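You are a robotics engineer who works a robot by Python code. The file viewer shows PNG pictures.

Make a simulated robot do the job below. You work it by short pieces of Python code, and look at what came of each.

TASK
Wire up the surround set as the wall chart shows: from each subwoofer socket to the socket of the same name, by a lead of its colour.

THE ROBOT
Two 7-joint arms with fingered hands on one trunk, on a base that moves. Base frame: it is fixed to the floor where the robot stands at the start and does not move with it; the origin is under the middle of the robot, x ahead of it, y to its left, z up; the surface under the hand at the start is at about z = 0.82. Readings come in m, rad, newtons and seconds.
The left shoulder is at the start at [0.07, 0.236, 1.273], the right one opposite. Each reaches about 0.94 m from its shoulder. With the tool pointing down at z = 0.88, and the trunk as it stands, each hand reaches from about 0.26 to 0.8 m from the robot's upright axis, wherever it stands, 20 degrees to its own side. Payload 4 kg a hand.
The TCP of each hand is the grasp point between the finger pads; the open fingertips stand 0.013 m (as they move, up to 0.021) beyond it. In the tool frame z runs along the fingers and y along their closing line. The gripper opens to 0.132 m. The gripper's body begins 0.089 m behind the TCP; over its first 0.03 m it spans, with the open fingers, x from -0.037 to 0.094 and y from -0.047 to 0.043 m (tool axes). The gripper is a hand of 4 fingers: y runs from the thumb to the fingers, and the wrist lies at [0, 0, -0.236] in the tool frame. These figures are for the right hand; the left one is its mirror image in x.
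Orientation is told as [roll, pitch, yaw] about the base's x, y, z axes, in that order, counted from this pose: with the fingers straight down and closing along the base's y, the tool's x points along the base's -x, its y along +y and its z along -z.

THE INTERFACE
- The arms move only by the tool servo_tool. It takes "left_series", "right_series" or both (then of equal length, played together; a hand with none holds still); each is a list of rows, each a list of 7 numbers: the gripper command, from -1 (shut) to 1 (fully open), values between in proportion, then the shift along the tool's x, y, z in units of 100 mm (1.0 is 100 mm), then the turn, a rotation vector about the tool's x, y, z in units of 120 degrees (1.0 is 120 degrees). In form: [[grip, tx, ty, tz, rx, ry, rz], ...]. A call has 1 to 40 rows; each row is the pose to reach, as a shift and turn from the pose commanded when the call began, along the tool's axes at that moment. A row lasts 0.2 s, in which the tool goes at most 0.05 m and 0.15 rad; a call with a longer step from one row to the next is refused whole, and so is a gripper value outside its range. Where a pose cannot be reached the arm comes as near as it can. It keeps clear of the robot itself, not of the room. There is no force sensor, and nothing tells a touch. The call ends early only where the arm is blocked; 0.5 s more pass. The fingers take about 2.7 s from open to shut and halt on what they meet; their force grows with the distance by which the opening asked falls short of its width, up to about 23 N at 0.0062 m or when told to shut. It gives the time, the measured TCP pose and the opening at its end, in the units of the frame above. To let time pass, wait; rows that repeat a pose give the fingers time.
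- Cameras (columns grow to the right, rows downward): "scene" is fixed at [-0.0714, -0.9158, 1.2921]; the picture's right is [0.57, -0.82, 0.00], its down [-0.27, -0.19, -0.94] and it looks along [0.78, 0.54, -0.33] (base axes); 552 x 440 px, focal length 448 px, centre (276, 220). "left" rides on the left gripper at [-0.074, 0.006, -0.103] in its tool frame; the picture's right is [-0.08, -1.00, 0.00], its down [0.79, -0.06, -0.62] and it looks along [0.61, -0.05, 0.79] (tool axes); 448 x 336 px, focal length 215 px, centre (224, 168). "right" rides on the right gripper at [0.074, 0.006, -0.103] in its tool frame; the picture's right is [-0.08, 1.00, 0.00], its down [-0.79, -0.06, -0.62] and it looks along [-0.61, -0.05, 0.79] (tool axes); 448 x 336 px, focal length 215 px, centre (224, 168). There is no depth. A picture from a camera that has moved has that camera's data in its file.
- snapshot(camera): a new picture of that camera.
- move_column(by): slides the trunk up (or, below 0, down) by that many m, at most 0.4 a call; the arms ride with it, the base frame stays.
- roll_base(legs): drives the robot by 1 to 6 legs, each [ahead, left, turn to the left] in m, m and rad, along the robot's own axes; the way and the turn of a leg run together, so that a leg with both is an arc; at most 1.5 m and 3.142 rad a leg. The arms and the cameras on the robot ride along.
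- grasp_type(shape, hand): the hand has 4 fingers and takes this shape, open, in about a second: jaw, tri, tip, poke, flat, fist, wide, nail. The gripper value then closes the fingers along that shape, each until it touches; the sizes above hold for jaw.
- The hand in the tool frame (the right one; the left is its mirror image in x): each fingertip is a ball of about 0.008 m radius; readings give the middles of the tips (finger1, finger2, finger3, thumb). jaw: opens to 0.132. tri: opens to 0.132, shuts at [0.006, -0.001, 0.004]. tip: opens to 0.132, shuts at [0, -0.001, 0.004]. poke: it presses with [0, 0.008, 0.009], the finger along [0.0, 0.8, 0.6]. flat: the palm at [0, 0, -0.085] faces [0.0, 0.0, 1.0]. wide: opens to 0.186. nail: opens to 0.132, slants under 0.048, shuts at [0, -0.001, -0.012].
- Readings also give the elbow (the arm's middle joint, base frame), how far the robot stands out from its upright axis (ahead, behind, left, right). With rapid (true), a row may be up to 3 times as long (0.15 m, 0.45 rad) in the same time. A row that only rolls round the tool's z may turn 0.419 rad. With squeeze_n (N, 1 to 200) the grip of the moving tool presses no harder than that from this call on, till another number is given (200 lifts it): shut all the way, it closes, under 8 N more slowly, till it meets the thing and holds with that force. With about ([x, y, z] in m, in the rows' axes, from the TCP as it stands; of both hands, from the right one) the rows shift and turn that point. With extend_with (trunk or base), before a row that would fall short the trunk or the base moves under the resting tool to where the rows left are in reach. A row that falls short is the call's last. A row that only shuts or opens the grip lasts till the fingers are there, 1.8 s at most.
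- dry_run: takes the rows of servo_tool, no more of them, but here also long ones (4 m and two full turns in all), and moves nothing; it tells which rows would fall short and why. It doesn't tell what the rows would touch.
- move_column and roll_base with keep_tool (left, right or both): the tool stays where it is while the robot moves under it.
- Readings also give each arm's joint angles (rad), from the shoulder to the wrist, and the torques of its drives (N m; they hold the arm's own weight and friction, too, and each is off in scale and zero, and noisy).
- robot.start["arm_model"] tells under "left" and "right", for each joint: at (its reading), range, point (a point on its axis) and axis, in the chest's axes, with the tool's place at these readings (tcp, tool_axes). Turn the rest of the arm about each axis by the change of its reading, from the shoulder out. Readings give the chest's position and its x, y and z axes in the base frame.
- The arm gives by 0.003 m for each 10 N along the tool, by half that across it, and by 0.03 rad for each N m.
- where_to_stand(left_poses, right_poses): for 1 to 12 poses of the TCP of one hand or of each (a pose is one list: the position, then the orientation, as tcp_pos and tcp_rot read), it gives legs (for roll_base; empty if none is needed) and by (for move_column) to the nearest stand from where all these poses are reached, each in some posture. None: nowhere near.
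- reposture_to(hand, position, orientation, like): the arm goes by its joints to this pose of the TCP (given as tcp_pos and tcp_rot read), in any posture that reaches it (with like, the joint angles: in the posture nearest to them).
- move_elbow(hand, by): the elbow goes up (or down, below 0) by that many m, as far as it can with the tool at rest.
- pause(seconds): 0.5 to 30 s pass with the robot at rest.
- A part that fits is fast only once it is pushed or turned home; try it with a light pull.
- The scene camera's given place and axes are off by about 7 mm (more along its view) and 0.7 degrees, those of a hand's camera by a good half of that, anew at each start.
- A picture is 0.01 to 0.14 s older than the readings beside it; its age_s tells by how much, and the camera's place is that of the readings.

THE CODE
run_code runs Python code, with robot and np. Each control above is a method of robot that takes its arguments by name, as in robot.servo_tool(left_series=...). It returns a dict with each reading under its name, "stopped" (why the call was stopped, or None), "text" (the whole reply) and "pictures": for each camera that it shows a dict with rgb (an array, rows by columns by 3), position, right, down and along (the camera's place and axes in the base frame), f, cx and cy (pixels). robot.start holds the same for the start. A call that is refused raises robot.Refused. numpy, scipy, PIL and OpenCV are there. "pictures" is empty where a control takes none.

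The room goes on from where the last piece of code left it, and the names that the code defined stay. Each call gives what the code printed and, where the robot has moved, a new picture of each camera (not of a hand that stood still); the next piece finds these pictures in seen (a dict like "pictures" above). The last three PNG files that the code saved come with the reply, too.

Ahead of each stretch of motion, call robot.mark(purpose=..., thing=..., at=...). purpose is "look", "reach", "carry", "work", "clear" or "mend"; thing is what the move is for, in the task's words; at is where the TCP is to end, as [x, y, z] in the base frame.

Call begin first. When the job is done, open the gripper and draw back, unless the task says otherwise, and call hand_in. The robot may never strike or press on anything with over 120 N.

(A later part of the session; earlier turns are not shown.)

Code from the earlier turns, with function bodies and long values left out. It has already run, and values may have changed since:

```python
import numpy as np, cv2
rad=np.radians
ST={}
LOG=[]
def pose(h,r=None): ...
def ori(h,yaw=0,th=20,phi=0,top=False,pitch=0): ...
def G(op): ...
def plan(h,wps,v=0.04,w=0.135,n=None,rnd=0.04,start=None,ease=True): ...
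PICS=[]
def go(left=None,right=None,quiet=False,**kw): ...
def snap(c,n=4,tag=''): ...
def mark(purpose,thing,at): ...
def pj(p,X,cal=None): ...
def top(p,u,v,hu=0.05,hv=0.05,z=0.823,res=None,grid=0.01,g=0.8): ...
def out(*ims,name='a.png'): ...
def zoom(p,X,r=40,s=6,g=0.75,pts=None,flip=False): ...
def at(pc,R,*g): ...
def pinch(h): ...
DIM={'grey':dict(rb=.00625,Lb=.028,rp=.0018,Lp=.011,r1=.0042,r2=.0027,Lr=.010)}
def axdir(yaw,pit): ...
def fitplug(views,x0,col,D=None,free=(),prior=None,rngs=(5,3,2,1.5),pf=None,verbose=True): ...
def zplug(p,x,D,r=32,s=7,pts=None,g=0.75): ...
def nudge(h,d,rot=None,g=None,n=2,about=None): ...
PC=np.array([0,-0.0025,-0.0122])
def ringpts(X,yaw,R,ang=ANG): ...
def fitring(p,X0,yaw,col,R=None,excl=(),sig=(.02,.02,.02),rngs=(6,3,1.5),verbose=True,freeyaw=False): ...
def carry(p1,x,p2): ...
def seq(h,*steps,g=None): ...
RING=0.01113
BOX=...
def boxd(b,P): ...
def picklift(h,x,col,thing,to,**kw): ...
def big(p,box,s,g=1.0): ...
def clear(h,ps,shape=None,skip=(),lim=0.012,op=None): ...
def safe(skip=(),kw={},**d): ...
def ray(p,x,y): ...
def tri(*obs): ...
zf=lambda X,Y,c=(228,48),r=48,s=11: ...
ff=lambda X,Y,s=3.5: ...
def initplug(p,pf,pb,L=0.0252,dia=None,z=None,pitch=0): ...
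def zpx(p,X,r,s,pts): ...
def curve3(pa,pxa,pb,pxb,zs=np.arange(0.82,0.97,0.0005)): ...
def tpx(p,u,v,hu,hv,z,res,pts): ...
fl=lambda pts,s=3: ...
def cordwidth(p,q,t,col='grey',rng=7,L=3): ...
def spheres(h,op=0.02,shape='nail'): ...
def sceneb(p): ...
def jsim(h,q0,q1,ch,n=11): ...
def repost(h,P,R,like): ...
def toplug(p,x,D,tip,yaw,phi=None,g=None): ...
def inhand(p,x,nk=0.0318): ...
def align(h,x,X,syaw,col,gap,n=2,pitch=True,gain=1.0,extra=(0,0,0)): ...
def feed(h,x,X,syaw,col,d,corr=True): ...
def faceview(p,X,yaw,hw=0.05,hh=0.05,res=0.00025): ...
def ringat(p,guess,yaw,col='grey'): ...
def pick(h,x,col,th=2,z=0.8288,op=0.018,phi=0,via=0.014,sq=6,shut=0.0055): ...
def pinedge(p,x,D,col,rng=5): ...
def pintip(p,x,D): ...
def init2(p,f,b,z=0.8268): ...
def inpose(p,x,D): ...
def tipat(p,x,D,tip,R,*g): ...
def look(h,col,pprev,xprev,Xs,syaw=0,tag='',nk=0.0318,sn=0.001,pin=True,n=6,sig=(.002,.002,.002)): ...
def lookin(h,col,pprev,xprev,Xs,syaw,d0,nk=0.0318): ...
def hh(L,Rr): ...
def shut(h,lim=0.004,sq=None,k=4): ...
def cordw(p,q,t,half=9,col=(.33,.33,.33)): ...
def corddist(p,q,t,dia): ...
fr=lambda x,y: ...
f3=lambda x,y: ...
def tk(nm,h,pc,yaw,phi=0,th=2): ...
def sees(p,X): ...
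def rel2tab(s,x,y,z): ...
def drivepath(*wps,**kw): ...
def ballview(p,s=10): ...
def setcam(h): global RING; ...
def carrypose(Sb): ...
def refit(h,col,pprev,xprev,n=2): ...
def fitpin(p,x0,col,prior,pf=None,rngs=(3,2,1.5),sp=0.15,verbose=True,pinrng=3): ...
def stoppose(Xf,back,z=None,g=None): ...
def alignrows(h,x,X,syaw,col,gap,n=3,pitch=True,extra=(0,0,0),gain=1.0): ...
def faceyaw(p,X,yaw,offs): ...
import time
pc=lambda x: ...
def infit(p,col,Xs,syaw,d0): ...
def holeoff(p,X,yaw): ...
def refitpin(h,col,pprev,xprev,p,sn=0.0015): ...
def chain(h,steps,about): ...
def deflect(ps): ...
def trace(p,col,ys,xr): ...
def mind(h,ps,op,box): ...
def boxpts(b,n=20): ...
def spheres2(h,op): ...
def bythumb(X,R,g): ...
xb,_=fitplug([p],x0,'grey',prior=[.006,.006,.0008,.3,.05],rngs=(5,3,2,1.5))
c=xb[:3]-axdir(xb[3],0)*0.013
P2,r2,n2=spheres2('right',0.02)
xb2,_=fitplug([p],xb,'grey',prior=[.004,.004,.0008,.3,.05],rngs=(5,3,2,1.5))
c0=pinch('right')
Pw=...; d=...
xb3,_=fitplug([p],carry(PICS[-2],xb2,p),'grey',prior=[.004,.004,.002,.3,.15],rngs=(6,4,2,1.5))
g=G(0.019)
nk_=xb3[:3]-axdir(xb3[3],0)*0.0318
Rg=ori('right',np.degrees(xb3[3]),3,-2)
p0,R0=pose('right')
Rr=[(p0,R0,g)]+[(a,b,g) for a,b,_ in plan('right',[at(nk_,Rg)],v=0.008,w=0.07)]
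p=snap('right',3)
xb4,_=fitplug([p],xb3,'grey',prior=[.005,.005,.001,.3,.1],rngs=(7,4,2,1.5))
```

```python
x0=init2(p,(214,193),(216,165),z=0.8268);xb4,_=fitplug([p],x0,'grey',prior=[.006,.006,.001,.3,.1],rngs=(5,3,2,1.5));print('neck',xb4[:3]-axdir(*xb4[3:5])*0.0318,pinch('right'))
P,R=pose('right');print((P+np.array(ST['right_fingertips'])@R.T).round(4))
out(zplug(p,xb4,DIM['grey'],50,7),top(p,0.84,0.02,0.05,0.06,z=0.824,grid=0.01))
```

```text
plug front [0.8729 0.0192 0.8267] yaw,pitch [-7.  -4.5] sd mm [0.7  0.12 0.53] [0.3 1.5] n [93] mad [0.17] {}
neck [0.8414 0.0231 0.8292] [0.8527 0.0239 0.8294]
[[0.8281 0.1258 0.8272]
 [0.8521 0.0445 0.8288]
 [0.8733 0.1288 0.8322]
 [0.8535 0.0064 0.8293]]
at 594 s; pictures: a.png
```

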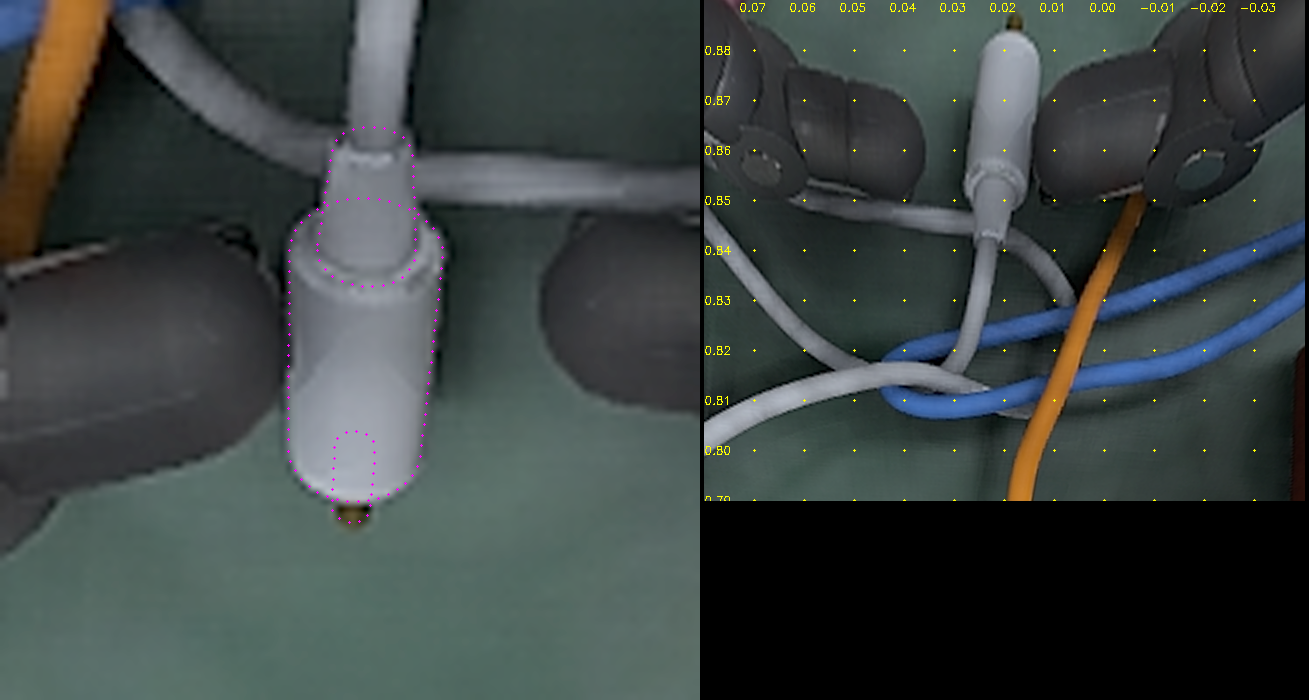

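```python
nk_=xb4[:3]-axdir(*xb4[3:5])*0.0318;c=np.array([nk_[0]+0.0005,nk_[1]-0.0003,0.8322]);Rg=ori('right',0,0,-2);g=G(0.018);c0=pinch('right')
Rr=[(a,b,g) for a,b,_ in plan('right',[at((c0[0]-0.001,0.0215,0.8335),ori('right',1,2,-2)),at(c+[0,0,0.0008],Rg)],v=0.006,w=0.07,rnd=0.002)]
Pw=Rr[-1][0]+P2@Rg.T;d=boxd(BOX['C'],Pw)-r2;print(n2[d.argmin()],round(d.min(),4));assert d.min()>0.002
r=go(right=Rr,quiet=True);time.sleep(.3);p=snap('right',3);print(ST['right_opening'],pinch('right'))
xb5,_=fitplug([p],xb4,'grey',prior=[.005,.005,.001,.3,.1],rngs=(5,3,2,1.5));print('neck',xb5[:3]-axdir(*xb5[3:5])*0.0318)
out(zplug(p,xb5,DIM['grey'],50,7),big(p,(0,0,448,336),2,0.6))
```

```text
thumb 0.0088
0.0176 [0.8424 0.0235 0.8309]
plug front [0.8676 0.0211 0.8255] yaw,pitch [ 0.1 -2.7] sd mm [0.7  0.1  0.56] [0.3 1.7] n [88] mad [0.16] {}
neck [0.8359 0.021  0.827 ]
at 595 s; pictures: scene, right, a.png
```

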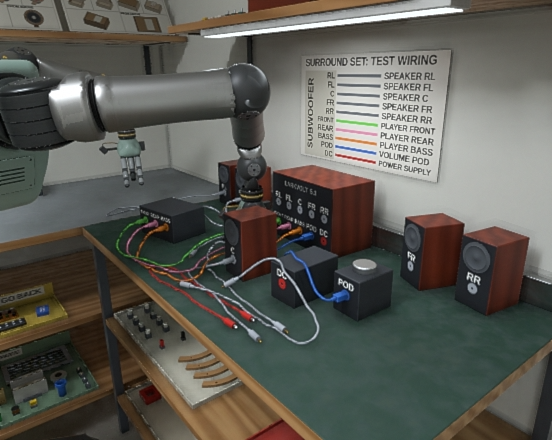

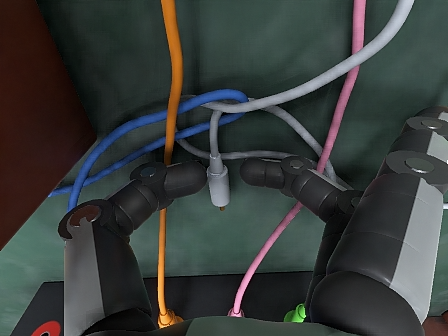

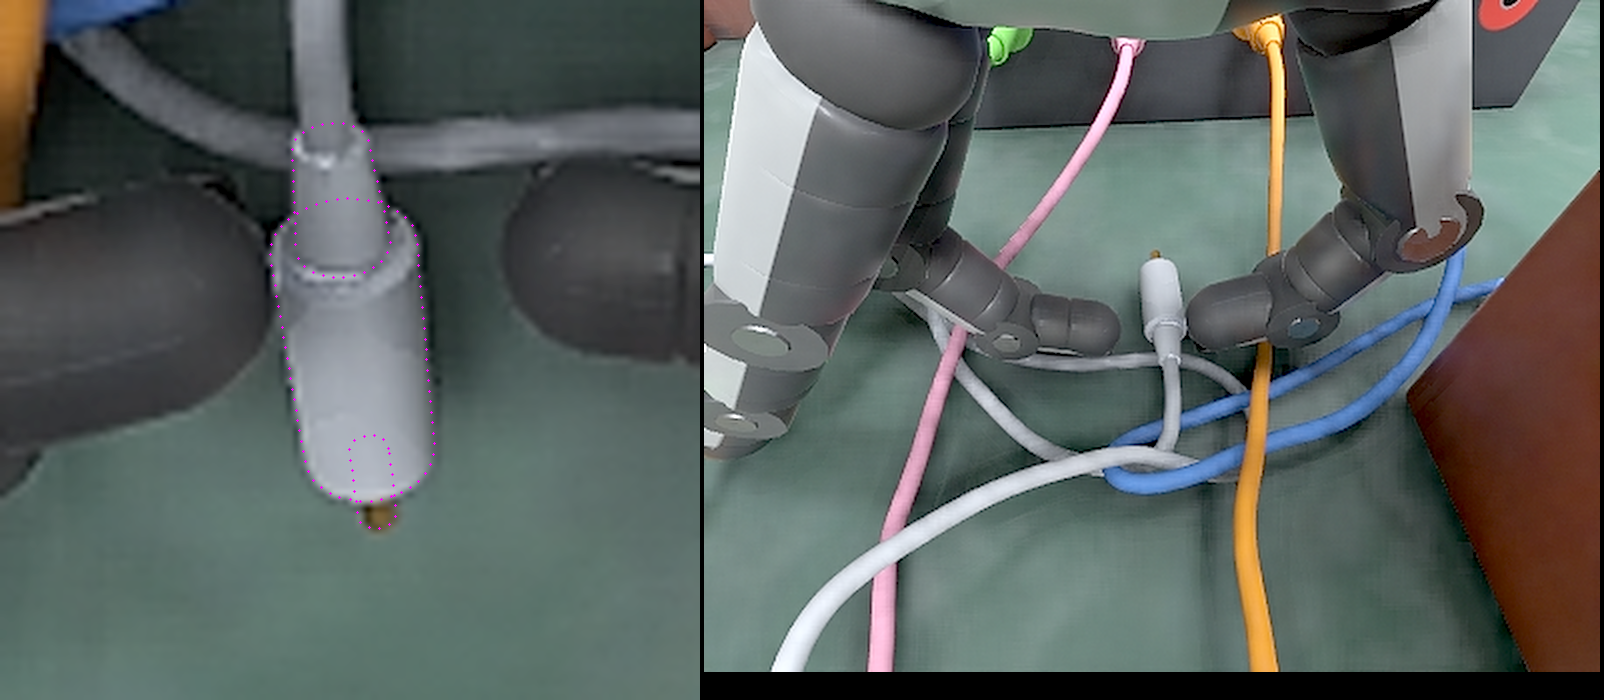

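```python
c=np.array([0.8335,0.0205,0.8305]);Rg=ori('right',5,-3,-2);g=G(0.018)
Rr=[(a,b,g) for a,b,_ in plan('right',[at(c,Rg)],n=3)]
Pw=Rr[-1][0]+P2@Rg.T;d=boxd(BOX['C'],Pw)-r2;print(n2[d.argmin()],round(d.min(),4));assert d.min()>0.002
r=go(right=Rr,quiet=True);time.sleep(.2);p=snap('right',2);print(pinch('right'))
xb6,_=fitplug([p],xb5,'grey',prior=[.005,.005,.001,.3,.1],rngs=(5,3,2,1.5));nk_=xb6[:3]-axdir(*xb6[3:5])*0.0318;print('neck',nk_)
if abs(nk_[0]-pinch('right')[0])<0.003:
    r=go(right=[pose('right')+(-1.0,)],squeeze_n=6,quiet=True);p=shut('right');xb6,_=fitplug([p],xb6,'grey',prior=[.004,.004,.001,.2,.1],rngs=(5,3,1.5))
out(zplug(p,xb6,DIM['grey'],50,7),big(p,(0,0,448,336),2,0.6))
```

```text
thumb 0.0061
[0.8346 0.0201 0.8305]
plug front [0.8636 0.0202 0.8265] yaw,pitch [ 1.8 -3.8] sd mm [0.69 0.09 0.58] [0.3 1.4] n [105] mad [0.24] {}
neck [0.8319 0.0192 0.8286]
closed 0.0071 closed 0.0072 closed 0.0072 closed 0.0072 [0.8342 0.023  0.8321]
plug front [0.8635 0.0223 0.8265] yaw,pitch [-2.5 -6.5] sd mm [1.14 0.53 0.92] [1.1 2.1] n [31] mad [0.54] {}
at 599 s; pictures: scene, right, a.png
```

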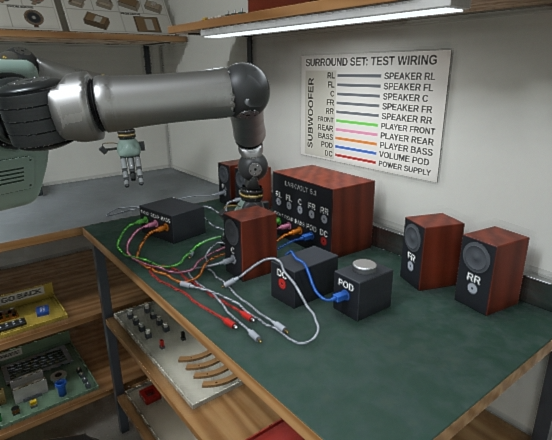

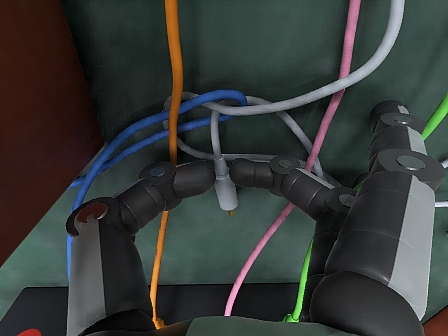

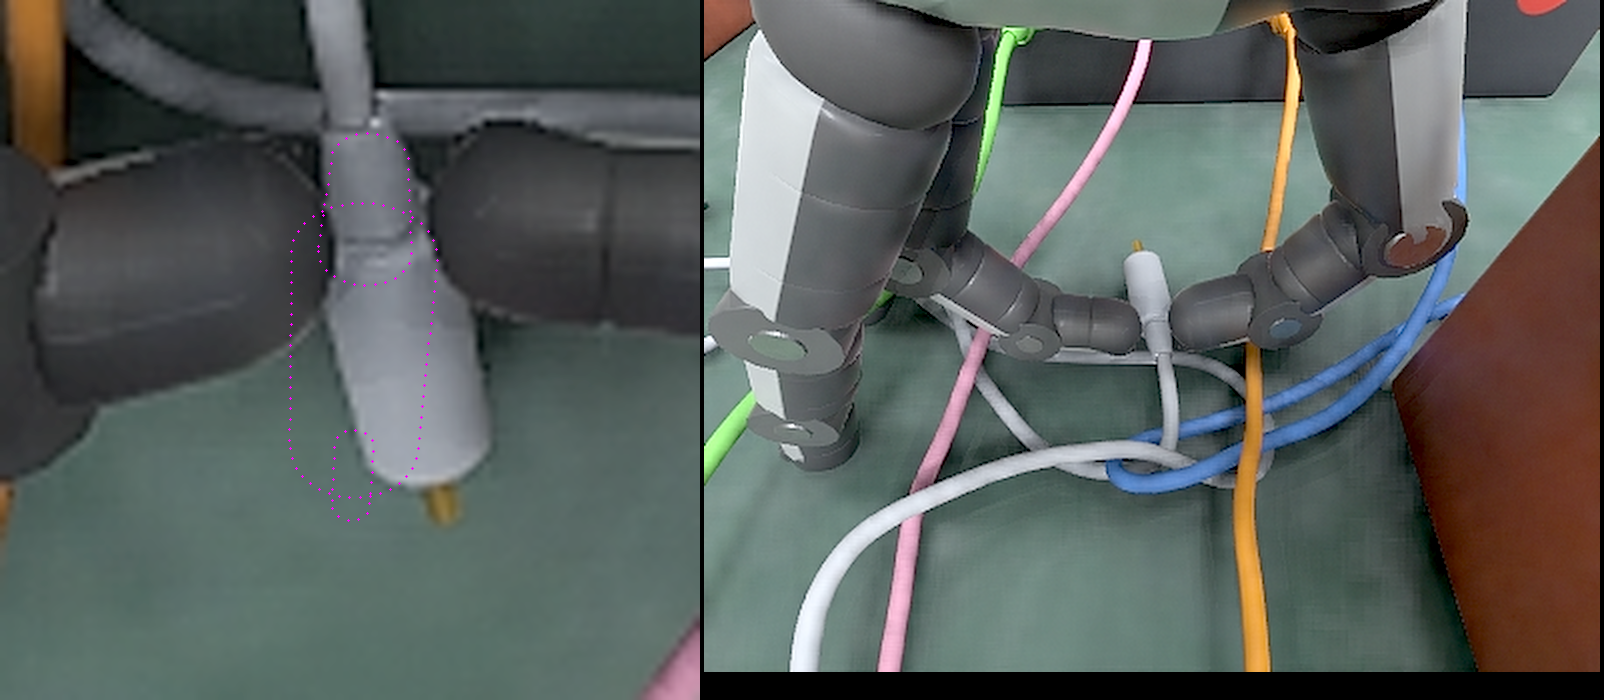

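```python
mark('mend','grey lead plug for FL',[0.830,0.0205,0.818]);g=G(0.0125)
Rr=seq('right',(0,0,0),(-0.002,0,0),(-0.0042,0,0),g=g);Rr+=[Rr[-1][:2]+(-1.0,)]
r=go(right=Rr,squeeze_n=7,quiet=True);time.sleep(.5);p=snap('right',3);print(ST['right_opening'],pinch('right'))
x0=init2(p,(226,205),(222,185),z=0.8268);xb6,_=fitplug([p],x0,'grey',prior=[.006,.006,.001,.3,.1],rngs=(6,4,2,1.5));print('in hand',*inhand(p,xb6))
out(zplug(p,xb6,DIM['grey'],50,7),big(p,(0,0,448,336),2,0.6))
```

```text
0.0062 [0.8291 0.0205 0.8298]
plug front [0.8621 0.0255 0.8264] yaw,pitch [ 5.3 -0.3] sd mm [0.84 0.11 0.75] [0.5 4.2] n [65] mad [0.13] {}
in hand [-1.7 -0.6 -9. ] [ 0.8 -2.7]
at 602 s; pictures: scene, right, a.png
```

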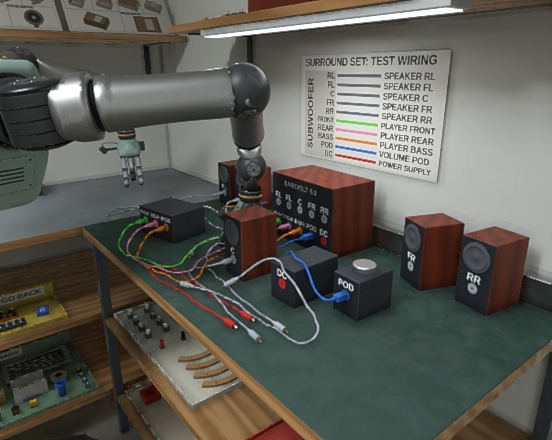

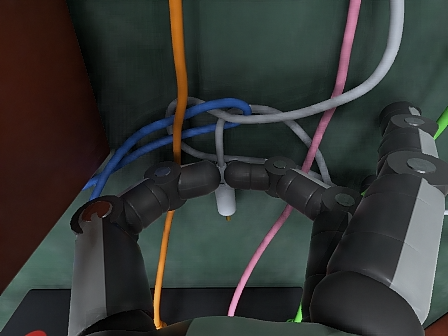

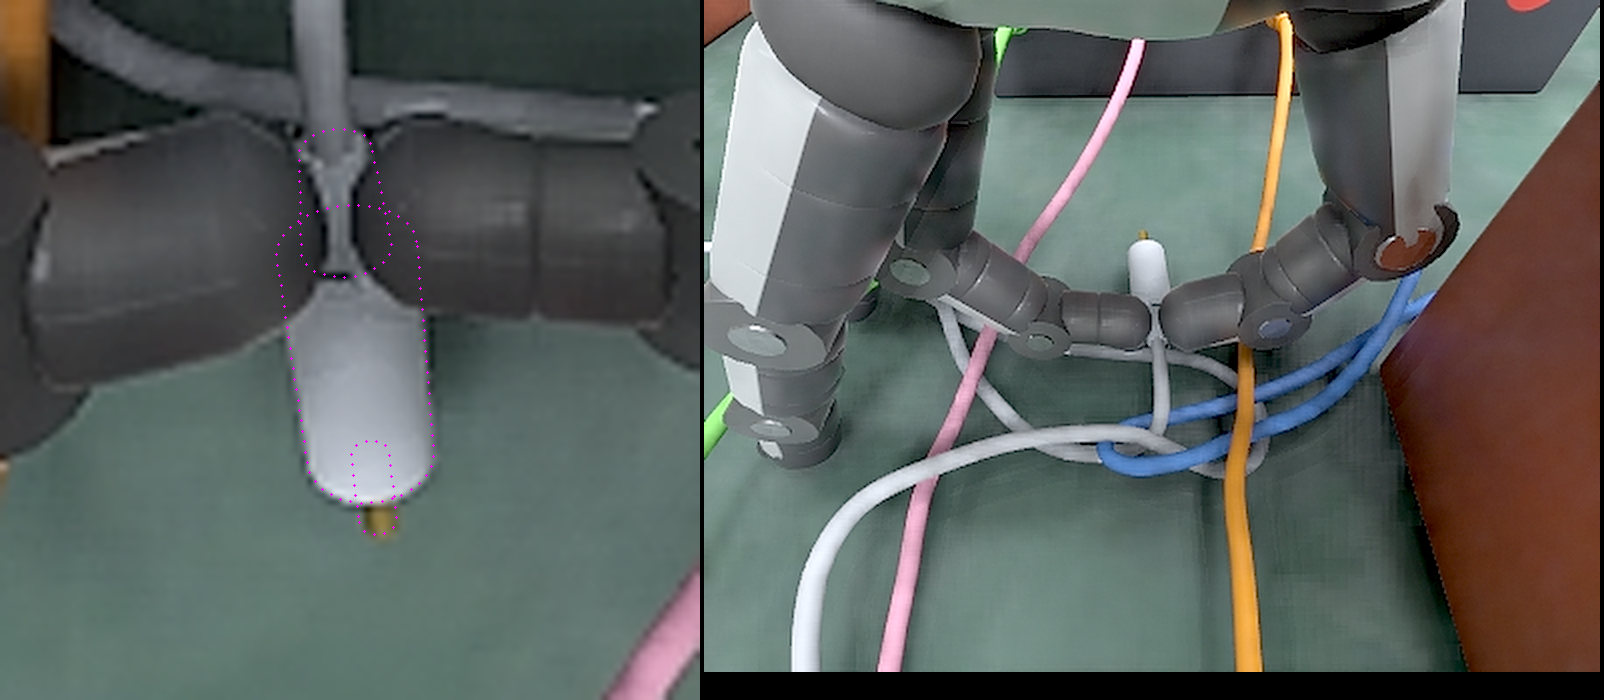

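```python
pR,xR=p,xb6;mark('carry','grey lead to subwoofer FL',[0.872,0.026,0.885]);T0=LOG[-1]
Rr=plan('right',[at((0.84,0.024,0.85),ori('right',3,-1,0),-1.0),at((0.872,0.026,0.895),ori('right',-1,2,2),-1.0)],v=0.014,rnd=0.01)
r=safe(right=Rr,kw=dict(squeeze_n=12));time.sleep(.3)
pR,xR=refit('right','grey',pR,xR,n=4);ps_=snap('scene',2)
out(zplug(pR,xR,DIM['grey'],40,7),big(pR,(0,0,448,336),2,0.6))
out(big(ps_,(60,120,420,400),3.5,0.8)[::-1,::-1].copy(),name='s.png')
```

```text
right 8 rows; near: bench-tip 6mm@0, bench-spare 8mm@0, C-thumb 10mm@0
t 603.7 rows 8 err mm [-1.2  1.  -0.7] deg [-0.   -0.01  0.57]
right tcp [0.8713 0.0291 0.882 ] z [ 0.035 -0.035 -0.999] y [ 0.008  0.999 -0.035] open 0.0006 q [ 1.85  0.74 -2.12  1.56 -1.23  0.16  1.12] elbow [ 0.68 -0.17  1.29]
plug front [0.9064 0.0275 0.8945] yaw,pitch [1.1 8.6] sd mm [0.76 0.14 0.66] [0.7 2. ] n [67] mad [0.22] {}
in hand [-4.  -2.5 -7.6] [ 1.2 -6.6]
at 604 s; pictures: scene, right, a.png, s.png
```

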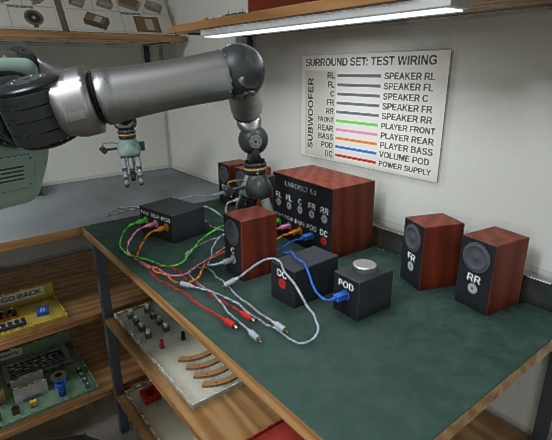

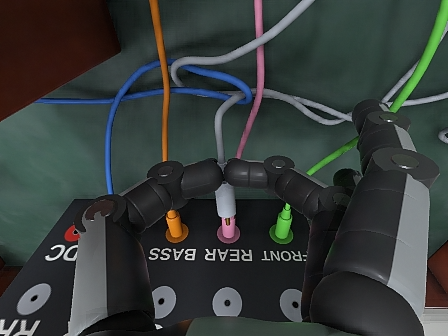

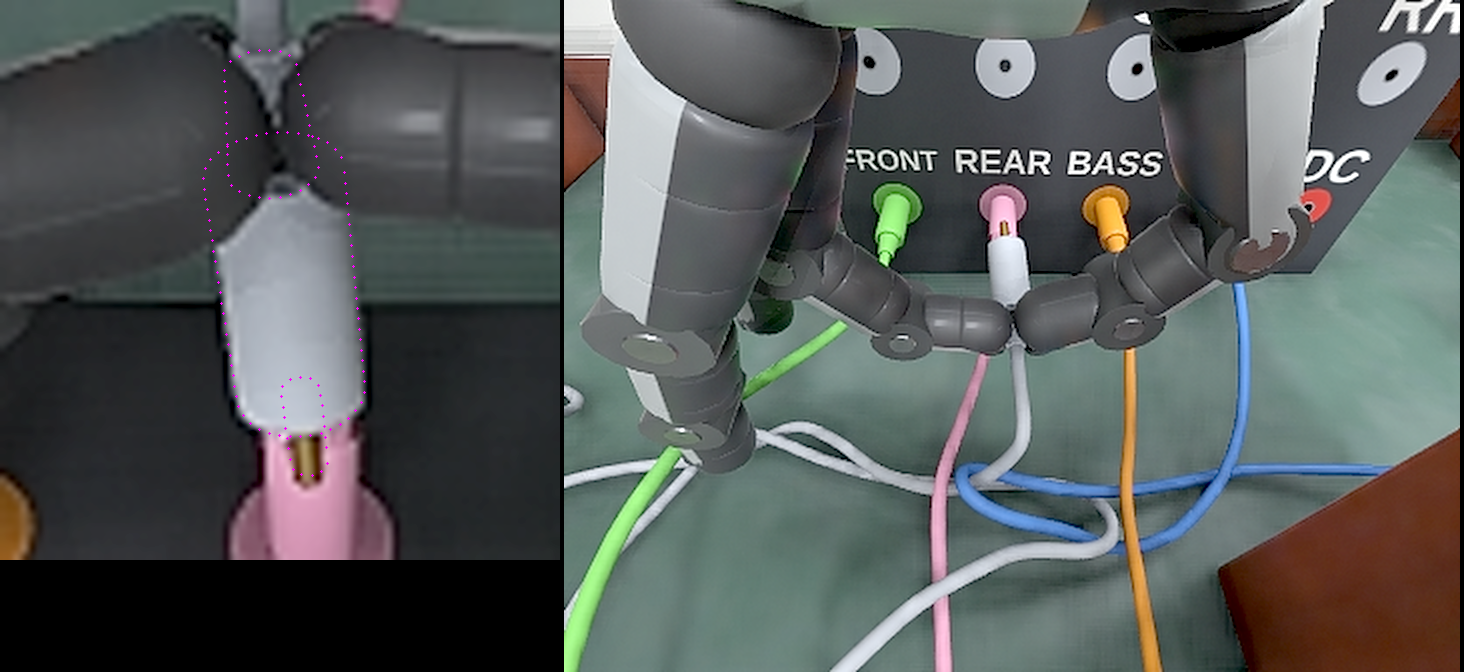

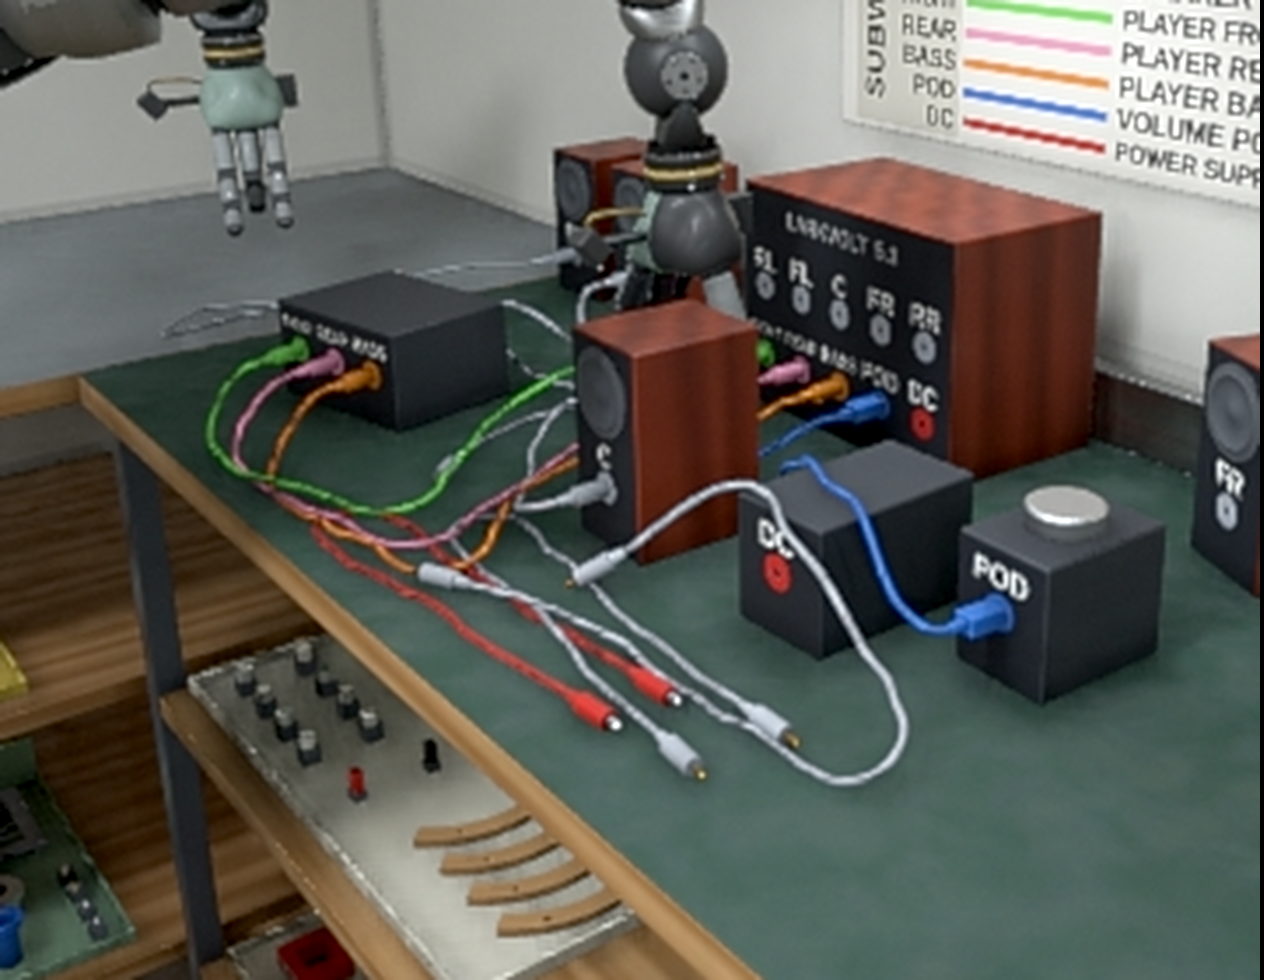

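```python
p=snap('right',4);pl_=snap('left',3);P,R=pose('right');tp=P+np.array(ST['right_fingertips'])@R.T;print(tp.round(3),pj(p,tp).round(),pj(pl_,tp).round())
out(zoom(p,(385,125),70,7,0.55,flip=True),zoom(sceneb(ps_),tp[0],40,10,0.6,pts=tp))
```

```text
[[0.849 0.108 0.875]
 [0.871 0.037 0.893]
 [0.895 0.108 0.877]
 [0.872 0.019 0.896]] [[376. 105.]
 [240. 166.]
 [351. 175.]
 [206. 173.]] [[-114.  266.]
 [-143.  291.]
 [ -78.  281.]
 [-153.  295.]]
at 604 s; pictures: a.png
```

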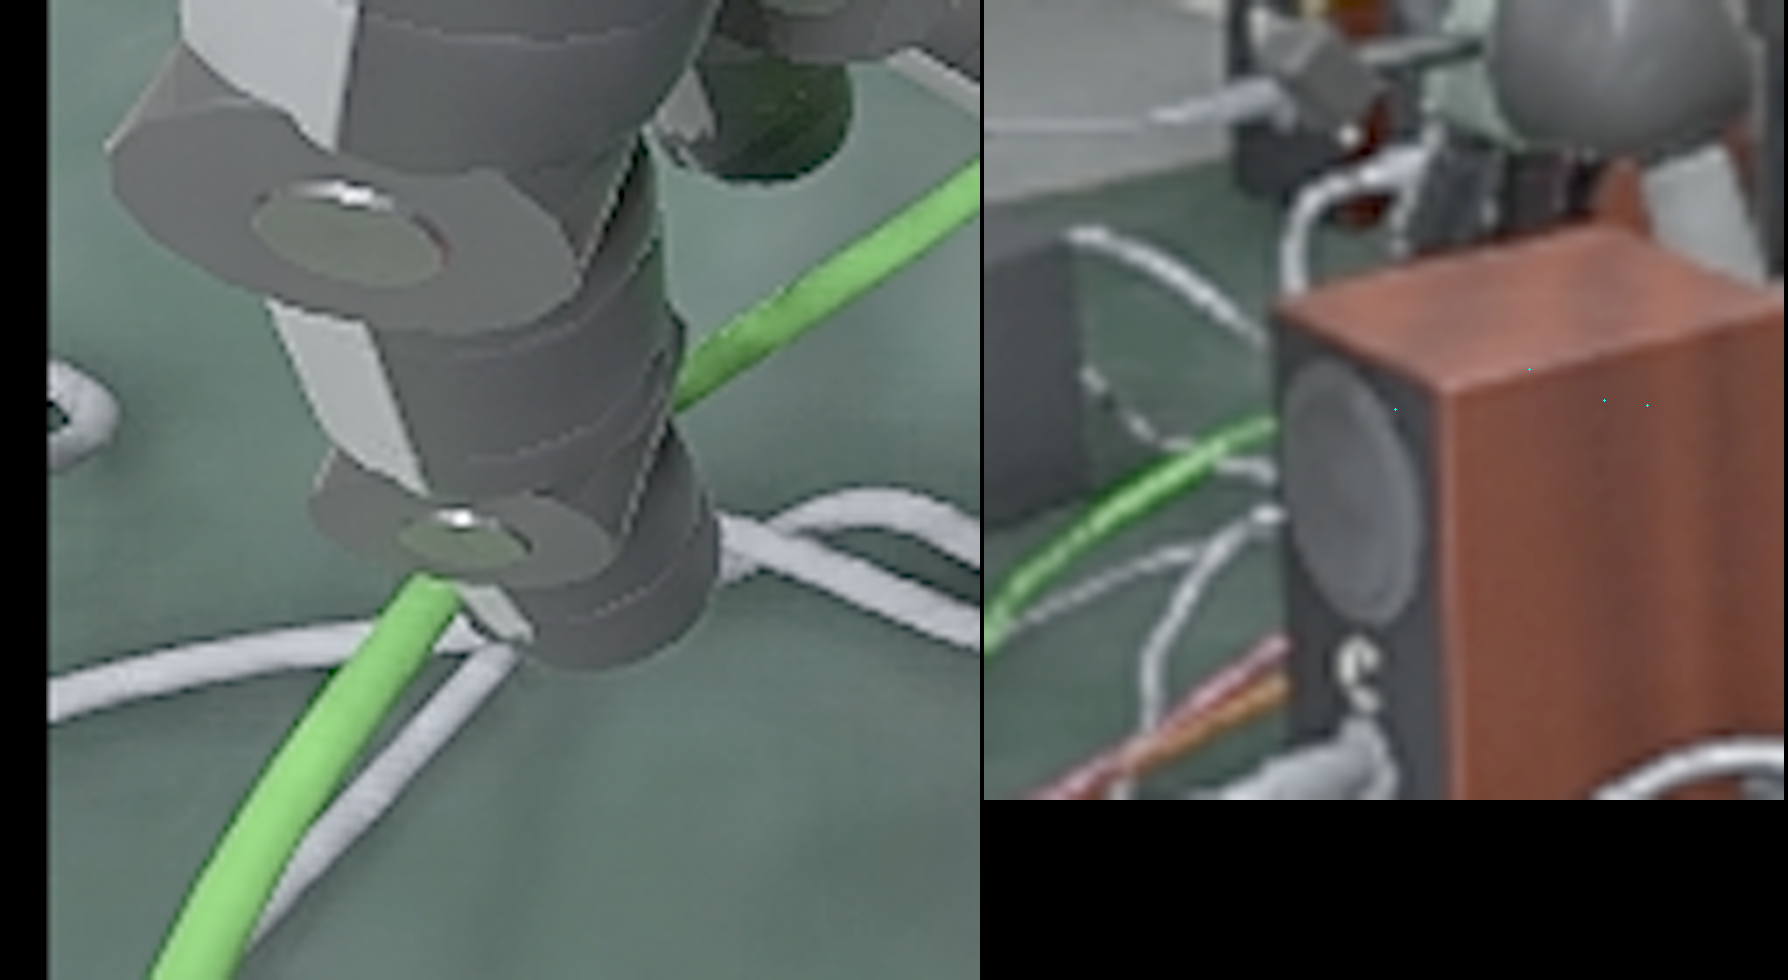

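```python
setcam('right')
XF,e=fitring(p,np.array([0.9735,0.0235,0.926]),rad(-2),'grey',sig=(.004,.004,.002))
Xd,e=fitring(p,np.array([0.967,-0.1265,0.926]),rad(-2),'grey',sig=(.004,.004,.002))
print(faceyaw(p,XF,rad(-2),[(0.05,'grey'),(-0.05,'grey'),(-0.15,'grey')]))
SY=np.arctan2(-(XF-Xd)[0],(XF-Xd)[1]);print(np.degrees(SY))
out(zoom(p,XF,30,8,pts=ringpts(XF,SY,0.011)),zoom(p,Xd,30,8,pts=ringpts(Xd,SY,0.011)))
```

```text
ring [0.9734 0.0232 0.9253] yaw -2.0 sd mm [0.71 0.08 0.26] n 61 mad 0.11
ring [ 0.9644 -0.1234  0.9255] yaw -2.0 sd mm [0.59 0.56 0.2 ] n 72 mad 0.09
[(-3.0, 48), (-3.0, 52), (-3.2, 72)]
-3.5004576292095875
at 604 s; pictures: a.png
```

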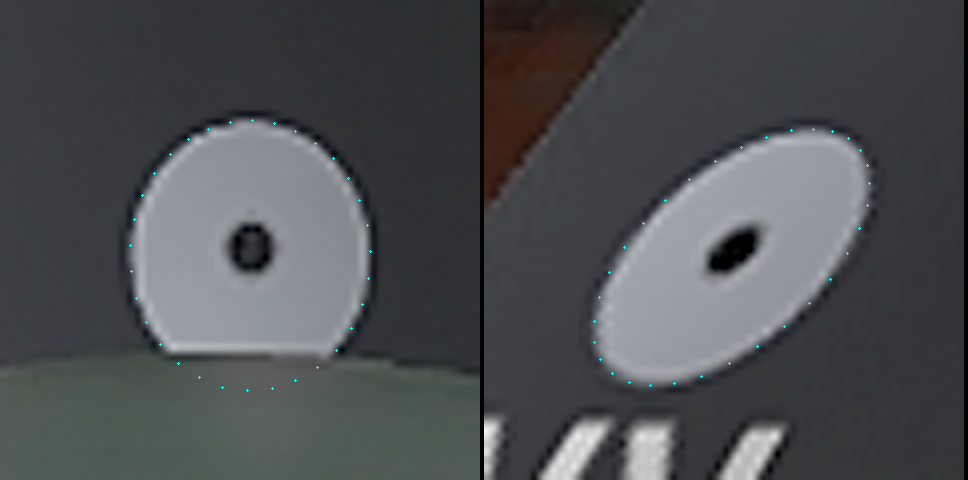

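```python
SY=rad(-3);sa=axdir(SY,0);sl=np.array([-sa[1],sa[0],0]);BOX['sub']=(0.9706+0.002+0.0755,-0.0305,0.151,0.258,0.189,-3)
pR,xR=refitpin('right','grey',pR,xR,p,sn=0.001)
def level(x,left):
    "the plug as if tipped only so far that it keeps 'left' degrees of nose-up when the hand is levelled for it"
    xe=x.copy();n=xe[:3]-axdir(*xe[3:5])*0.0318;xe[4]-=rad(left);xe[:3]=n+axdir(*xe[3:5])*0.0318;return xe
ip=-inhand(pR,xR)[1][1];left=max(0,ip-2);print(ip,left)
Pt,Rt=toplug(pR,level(xR,left),DIM['grey'],XF-sa*0.013-[0,0,0.042*np.sin(rad(left))],-3,phi=0);print(Pt+Rt@PC,Rt[:,2])
Rr=plan('right',[(Pt-sa*0.015+[0,0,-0.004],Rt,-1.0),(Pt,Rt,-1.0)],v=0.014,rnd=0.01)
mark('carry','grey lead to subwoofer FL',list(Pt))
r=safe(right=Rr)
p1,x1,X1=look('right','grey',pR,xR,XF,syaw=SY)
out(zplug(p1,x1,DIM['grey'],45,7,pts=ringpts(X1,SY,RING)),big(p1,(0,0,448,336),2,0.6))
```

```text
plug front [0.9067 0.0275 0.8944] yaw,pitch [1.5 8.8] sd mm [0.78 0.12 0.51] [0.7 1.1] n [67] mad [0.19] {}
  body only: pitch 8.9 z 0.8944; pin edge strength 13
in hand [-4.3 -2.6 -7.2] [ 1.6 -6.9]
6.9 4.9
[0.9145 0.0265 0.9268] [-0.0346  0.0018 -0.9994]
right 6 rows; near: 
t 605.2 rows 6 err mm [ 1.2 -1.6  0.3] deg [-0.28  0.1  -0.01]
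right tcp [0.9155 0.0275 0.9149] z [-0.036 -0.003 -0.999] y [ 0.083  0.997 -0.006] open 0.0004 q [ 1.86  0.63 -2.12  1.25 -1.31  0.36  0.99] elbow [ 0.69 -0.14  1.29]
plug front [0.9492 0.0234 0.9257] yaw,pitch [-0.8  4.8] sd mm [0.73 0.15 0.58] [0.6 1. ] n [74] mad [0.33] {}
  body only: pitch 3.7 z 0.9254; pin edge strength 15
ring [0.9725 0.0229 0.9267] yaw -3.0 sd mm [0.47 0.08 0.34] n 66 mad 0.08
tip-socket mm (along,left,up) [-13.4  -0.4  -0.1] yaw err 2.2 in hand [-2.  -3.5 -8.1] [ 3.9 -6.9]
at 605 s; pictures: scene, right, a.png
```

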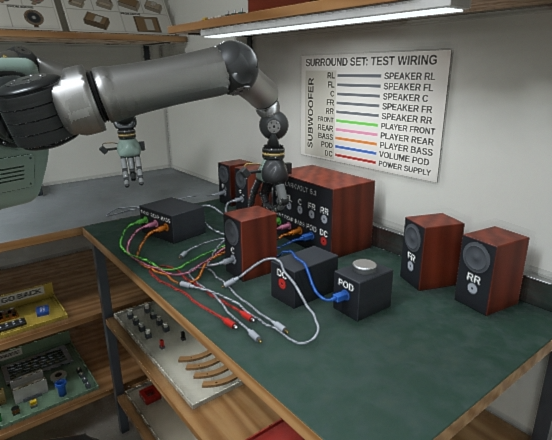

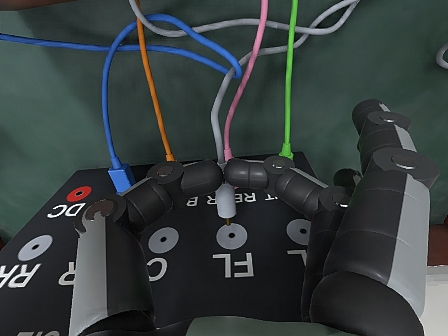

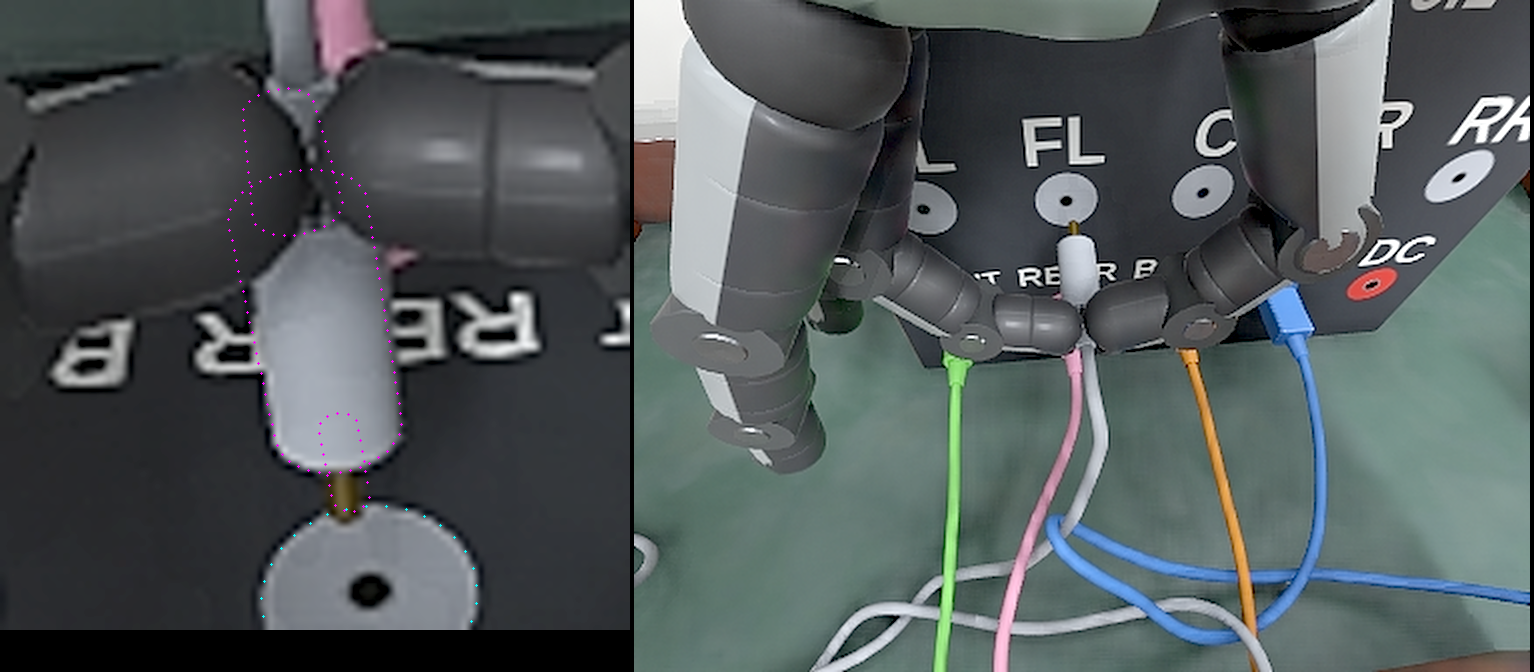

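```python
mark('work','grey plug into subwoofer FL',list(X1-sa*0.035-[0,0,0.012]))
r=go(right=nudge('right',sa*0.0105+sl*0.001,n=3),quiet=True)
p2,x2,X2=look('right','grey',pR,xR,X1,syaw=SY,sn=0.0015);print(holeoff(p2,X2,SY))
out(zplug(p2,x2,DIM['grey'],40,9,pts=ringpts(X2,SY,RING)),zoom(p2,X2,16,20,g=.9))
```

```text
plug front [0.9606 0.025  0.9255] yaw,pitch [-4.   9.2] sd mm [0.83 0.16 0.68] [0.7 0.9] n [64] mad [0.15] {}
  body only: pitch 3.9 z 0.9244; pin edge strength 24
ring [0.973  0.0236 0.926 ] yaw -3.0 sd mm [0.48 0.09 0.37] n 56 mad 0.09
tip-socket mm (along,left,up) [-2.7  0.6  1.1] yaw err -1.0 in hand [-2.6 -1.3 -5.7] [  0.7 -11.2]
[-0.0952  0.1258]
at 606 s; pictures: scene, right, a.png
```

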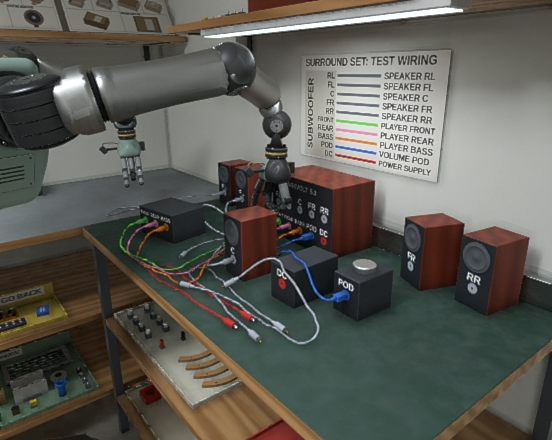

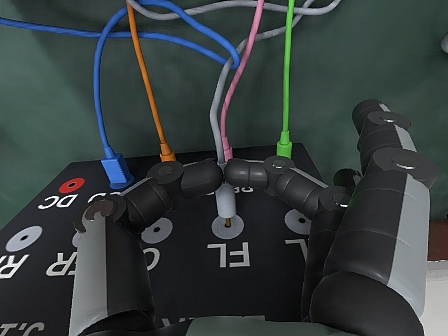

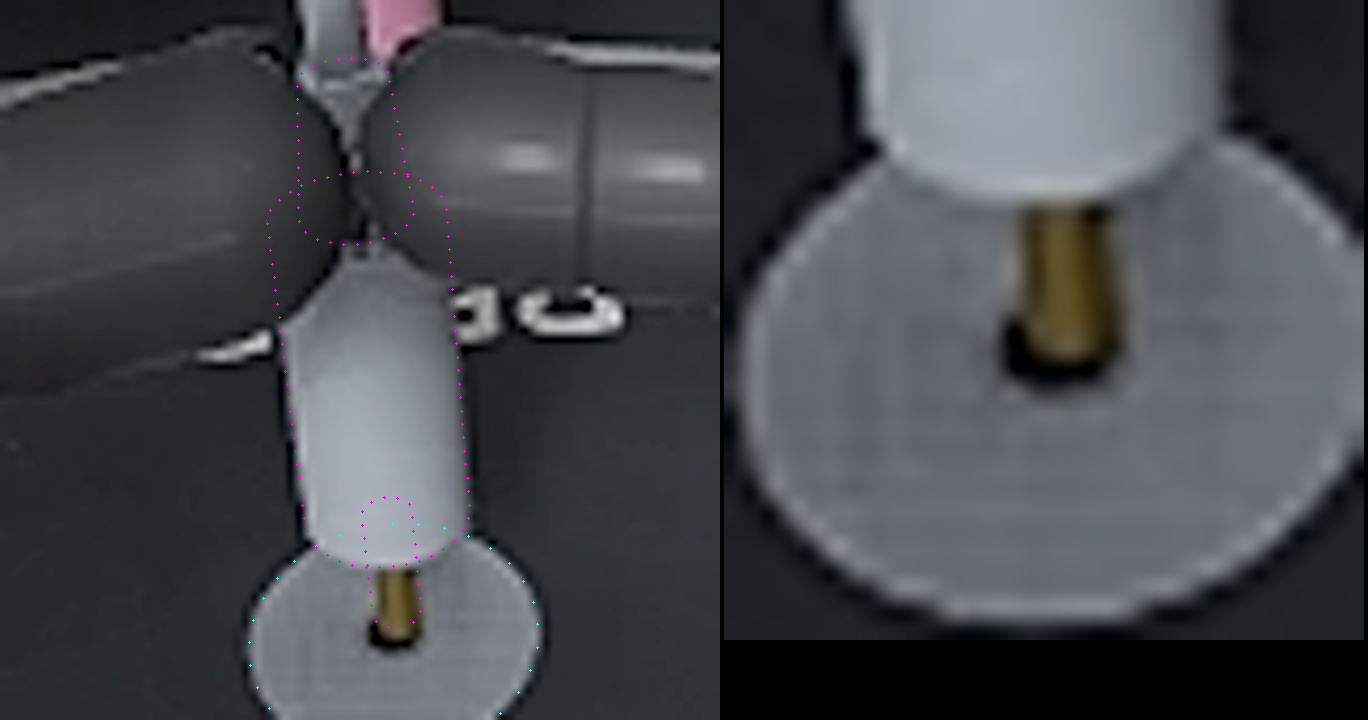

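```python
T0=LOG[-1]
r=go(right=seq('right',sa*0.0015-sl*0.0006+[0,0,-0.0007],sa*0.0062-sl*0.0006+[0,0,-0.0004]),quiet=True)
p4,x4,X4=lookin('right','grey',p2,x2,X2,SY,0.003)
print(pose('right')[1][:,2],pinch('right'))
out(zplug(p4,x4,DIM['grey'],40,9,pts=ringpts(X4,SY,RING)),zoom(p4,X4,16,20,g=.9))
```

```text
depth 1.5 yaw err -1.4 pitch 9.5 in hand [-2.1 -2.2 -7. ] [  0.3 -11.6] socket [0.9731 0.0219 0.9271] moved [ 0.1 -1.7  1.1] open 0.0
force on hand [-2.6  0.6 -1.6] resid [ 1.5  1.4 -1.5  1.6  0.8  0.4  0.7]
[-0.0364 -0.003  -0.9993] [0.9316 0.0248 0.9256]
at 607 s; pictures: scene, right, a.png
```

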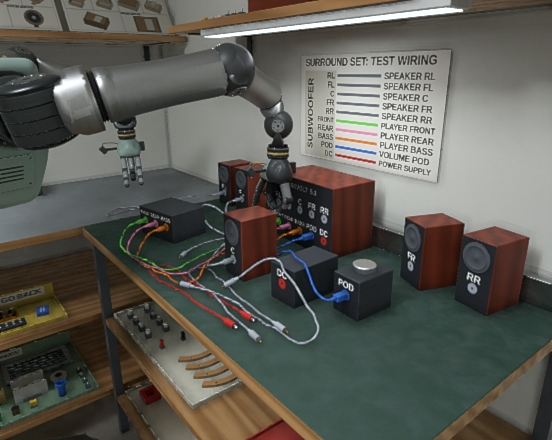

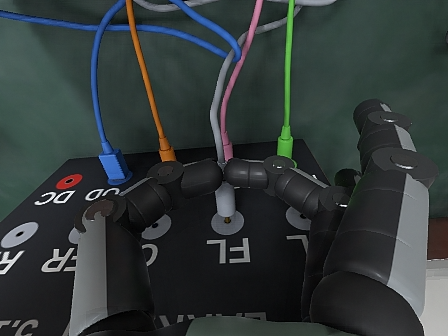

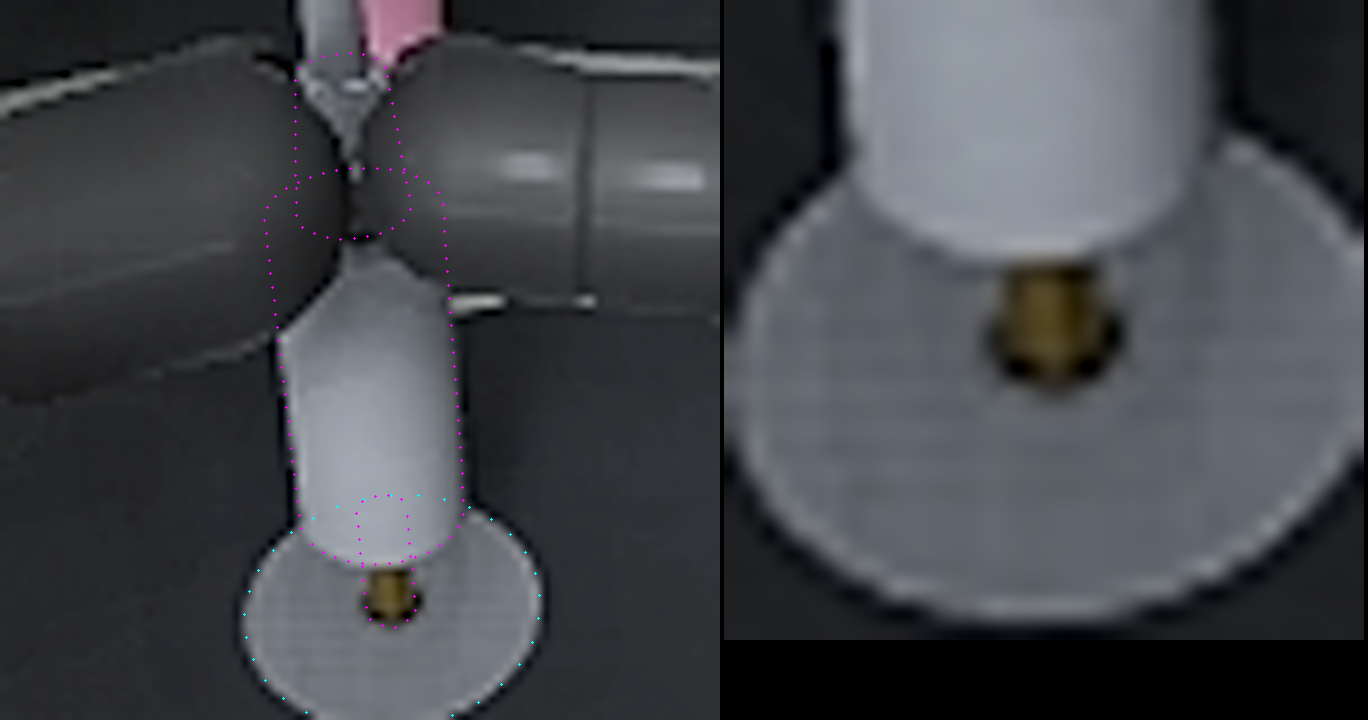

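```python
nk_=x4[:3]-axdir(*x4[3:5])*0.0318
rows_=chain('right',[(sa*0.0022+[0,0,0.0005],-sl*1.0),(sa*0.004-sl*0.0005+[0,0,0.0028],-sl*2.4),(sa*0.006-sl*0.0008+[0,0,0.005],-sl*4.0)],nk_)
r=go(right=rows_,quiet=True)
p5,x5,X5=lookin('right','grey',p4,x4,X4,SY,0.005)
print(pose('right')[1][:,2],pinch('right'));infit(p5,'grey',X5,SY,0.005)
out(zplug(p5,x5,DIM['grey'],40,9,pts=ringpts(X5,SY,RING)),zoom(p5,X5,16,20,g=.9))
```

```text
depth 5.5 yaw err -0.3 pitch 3.2 in hand [-2.3 -1.4 -5.1] [ 1.8 -1.5] socket [0.9737 0.0224 0.9254] moved [ 0.6  0.5 -1.7] open 0.0
force on hand [-7.7  0.4 -2.3] resid [ 0.1  0.5  0.2  1.1  0.2 -0.3  0.9]
[ 0.0302  0.0013 -0.9995] [0.9349 0.0237 0.9303]
431 depth 5.6 yaw -0.3 pitch 4.4 ring [0.9737 0.0224 0.9254] pinch-ring [-38.1  -1.4   5.8] hand yaw -5.1
at 608 s; pictures: scene, right, a.png
```

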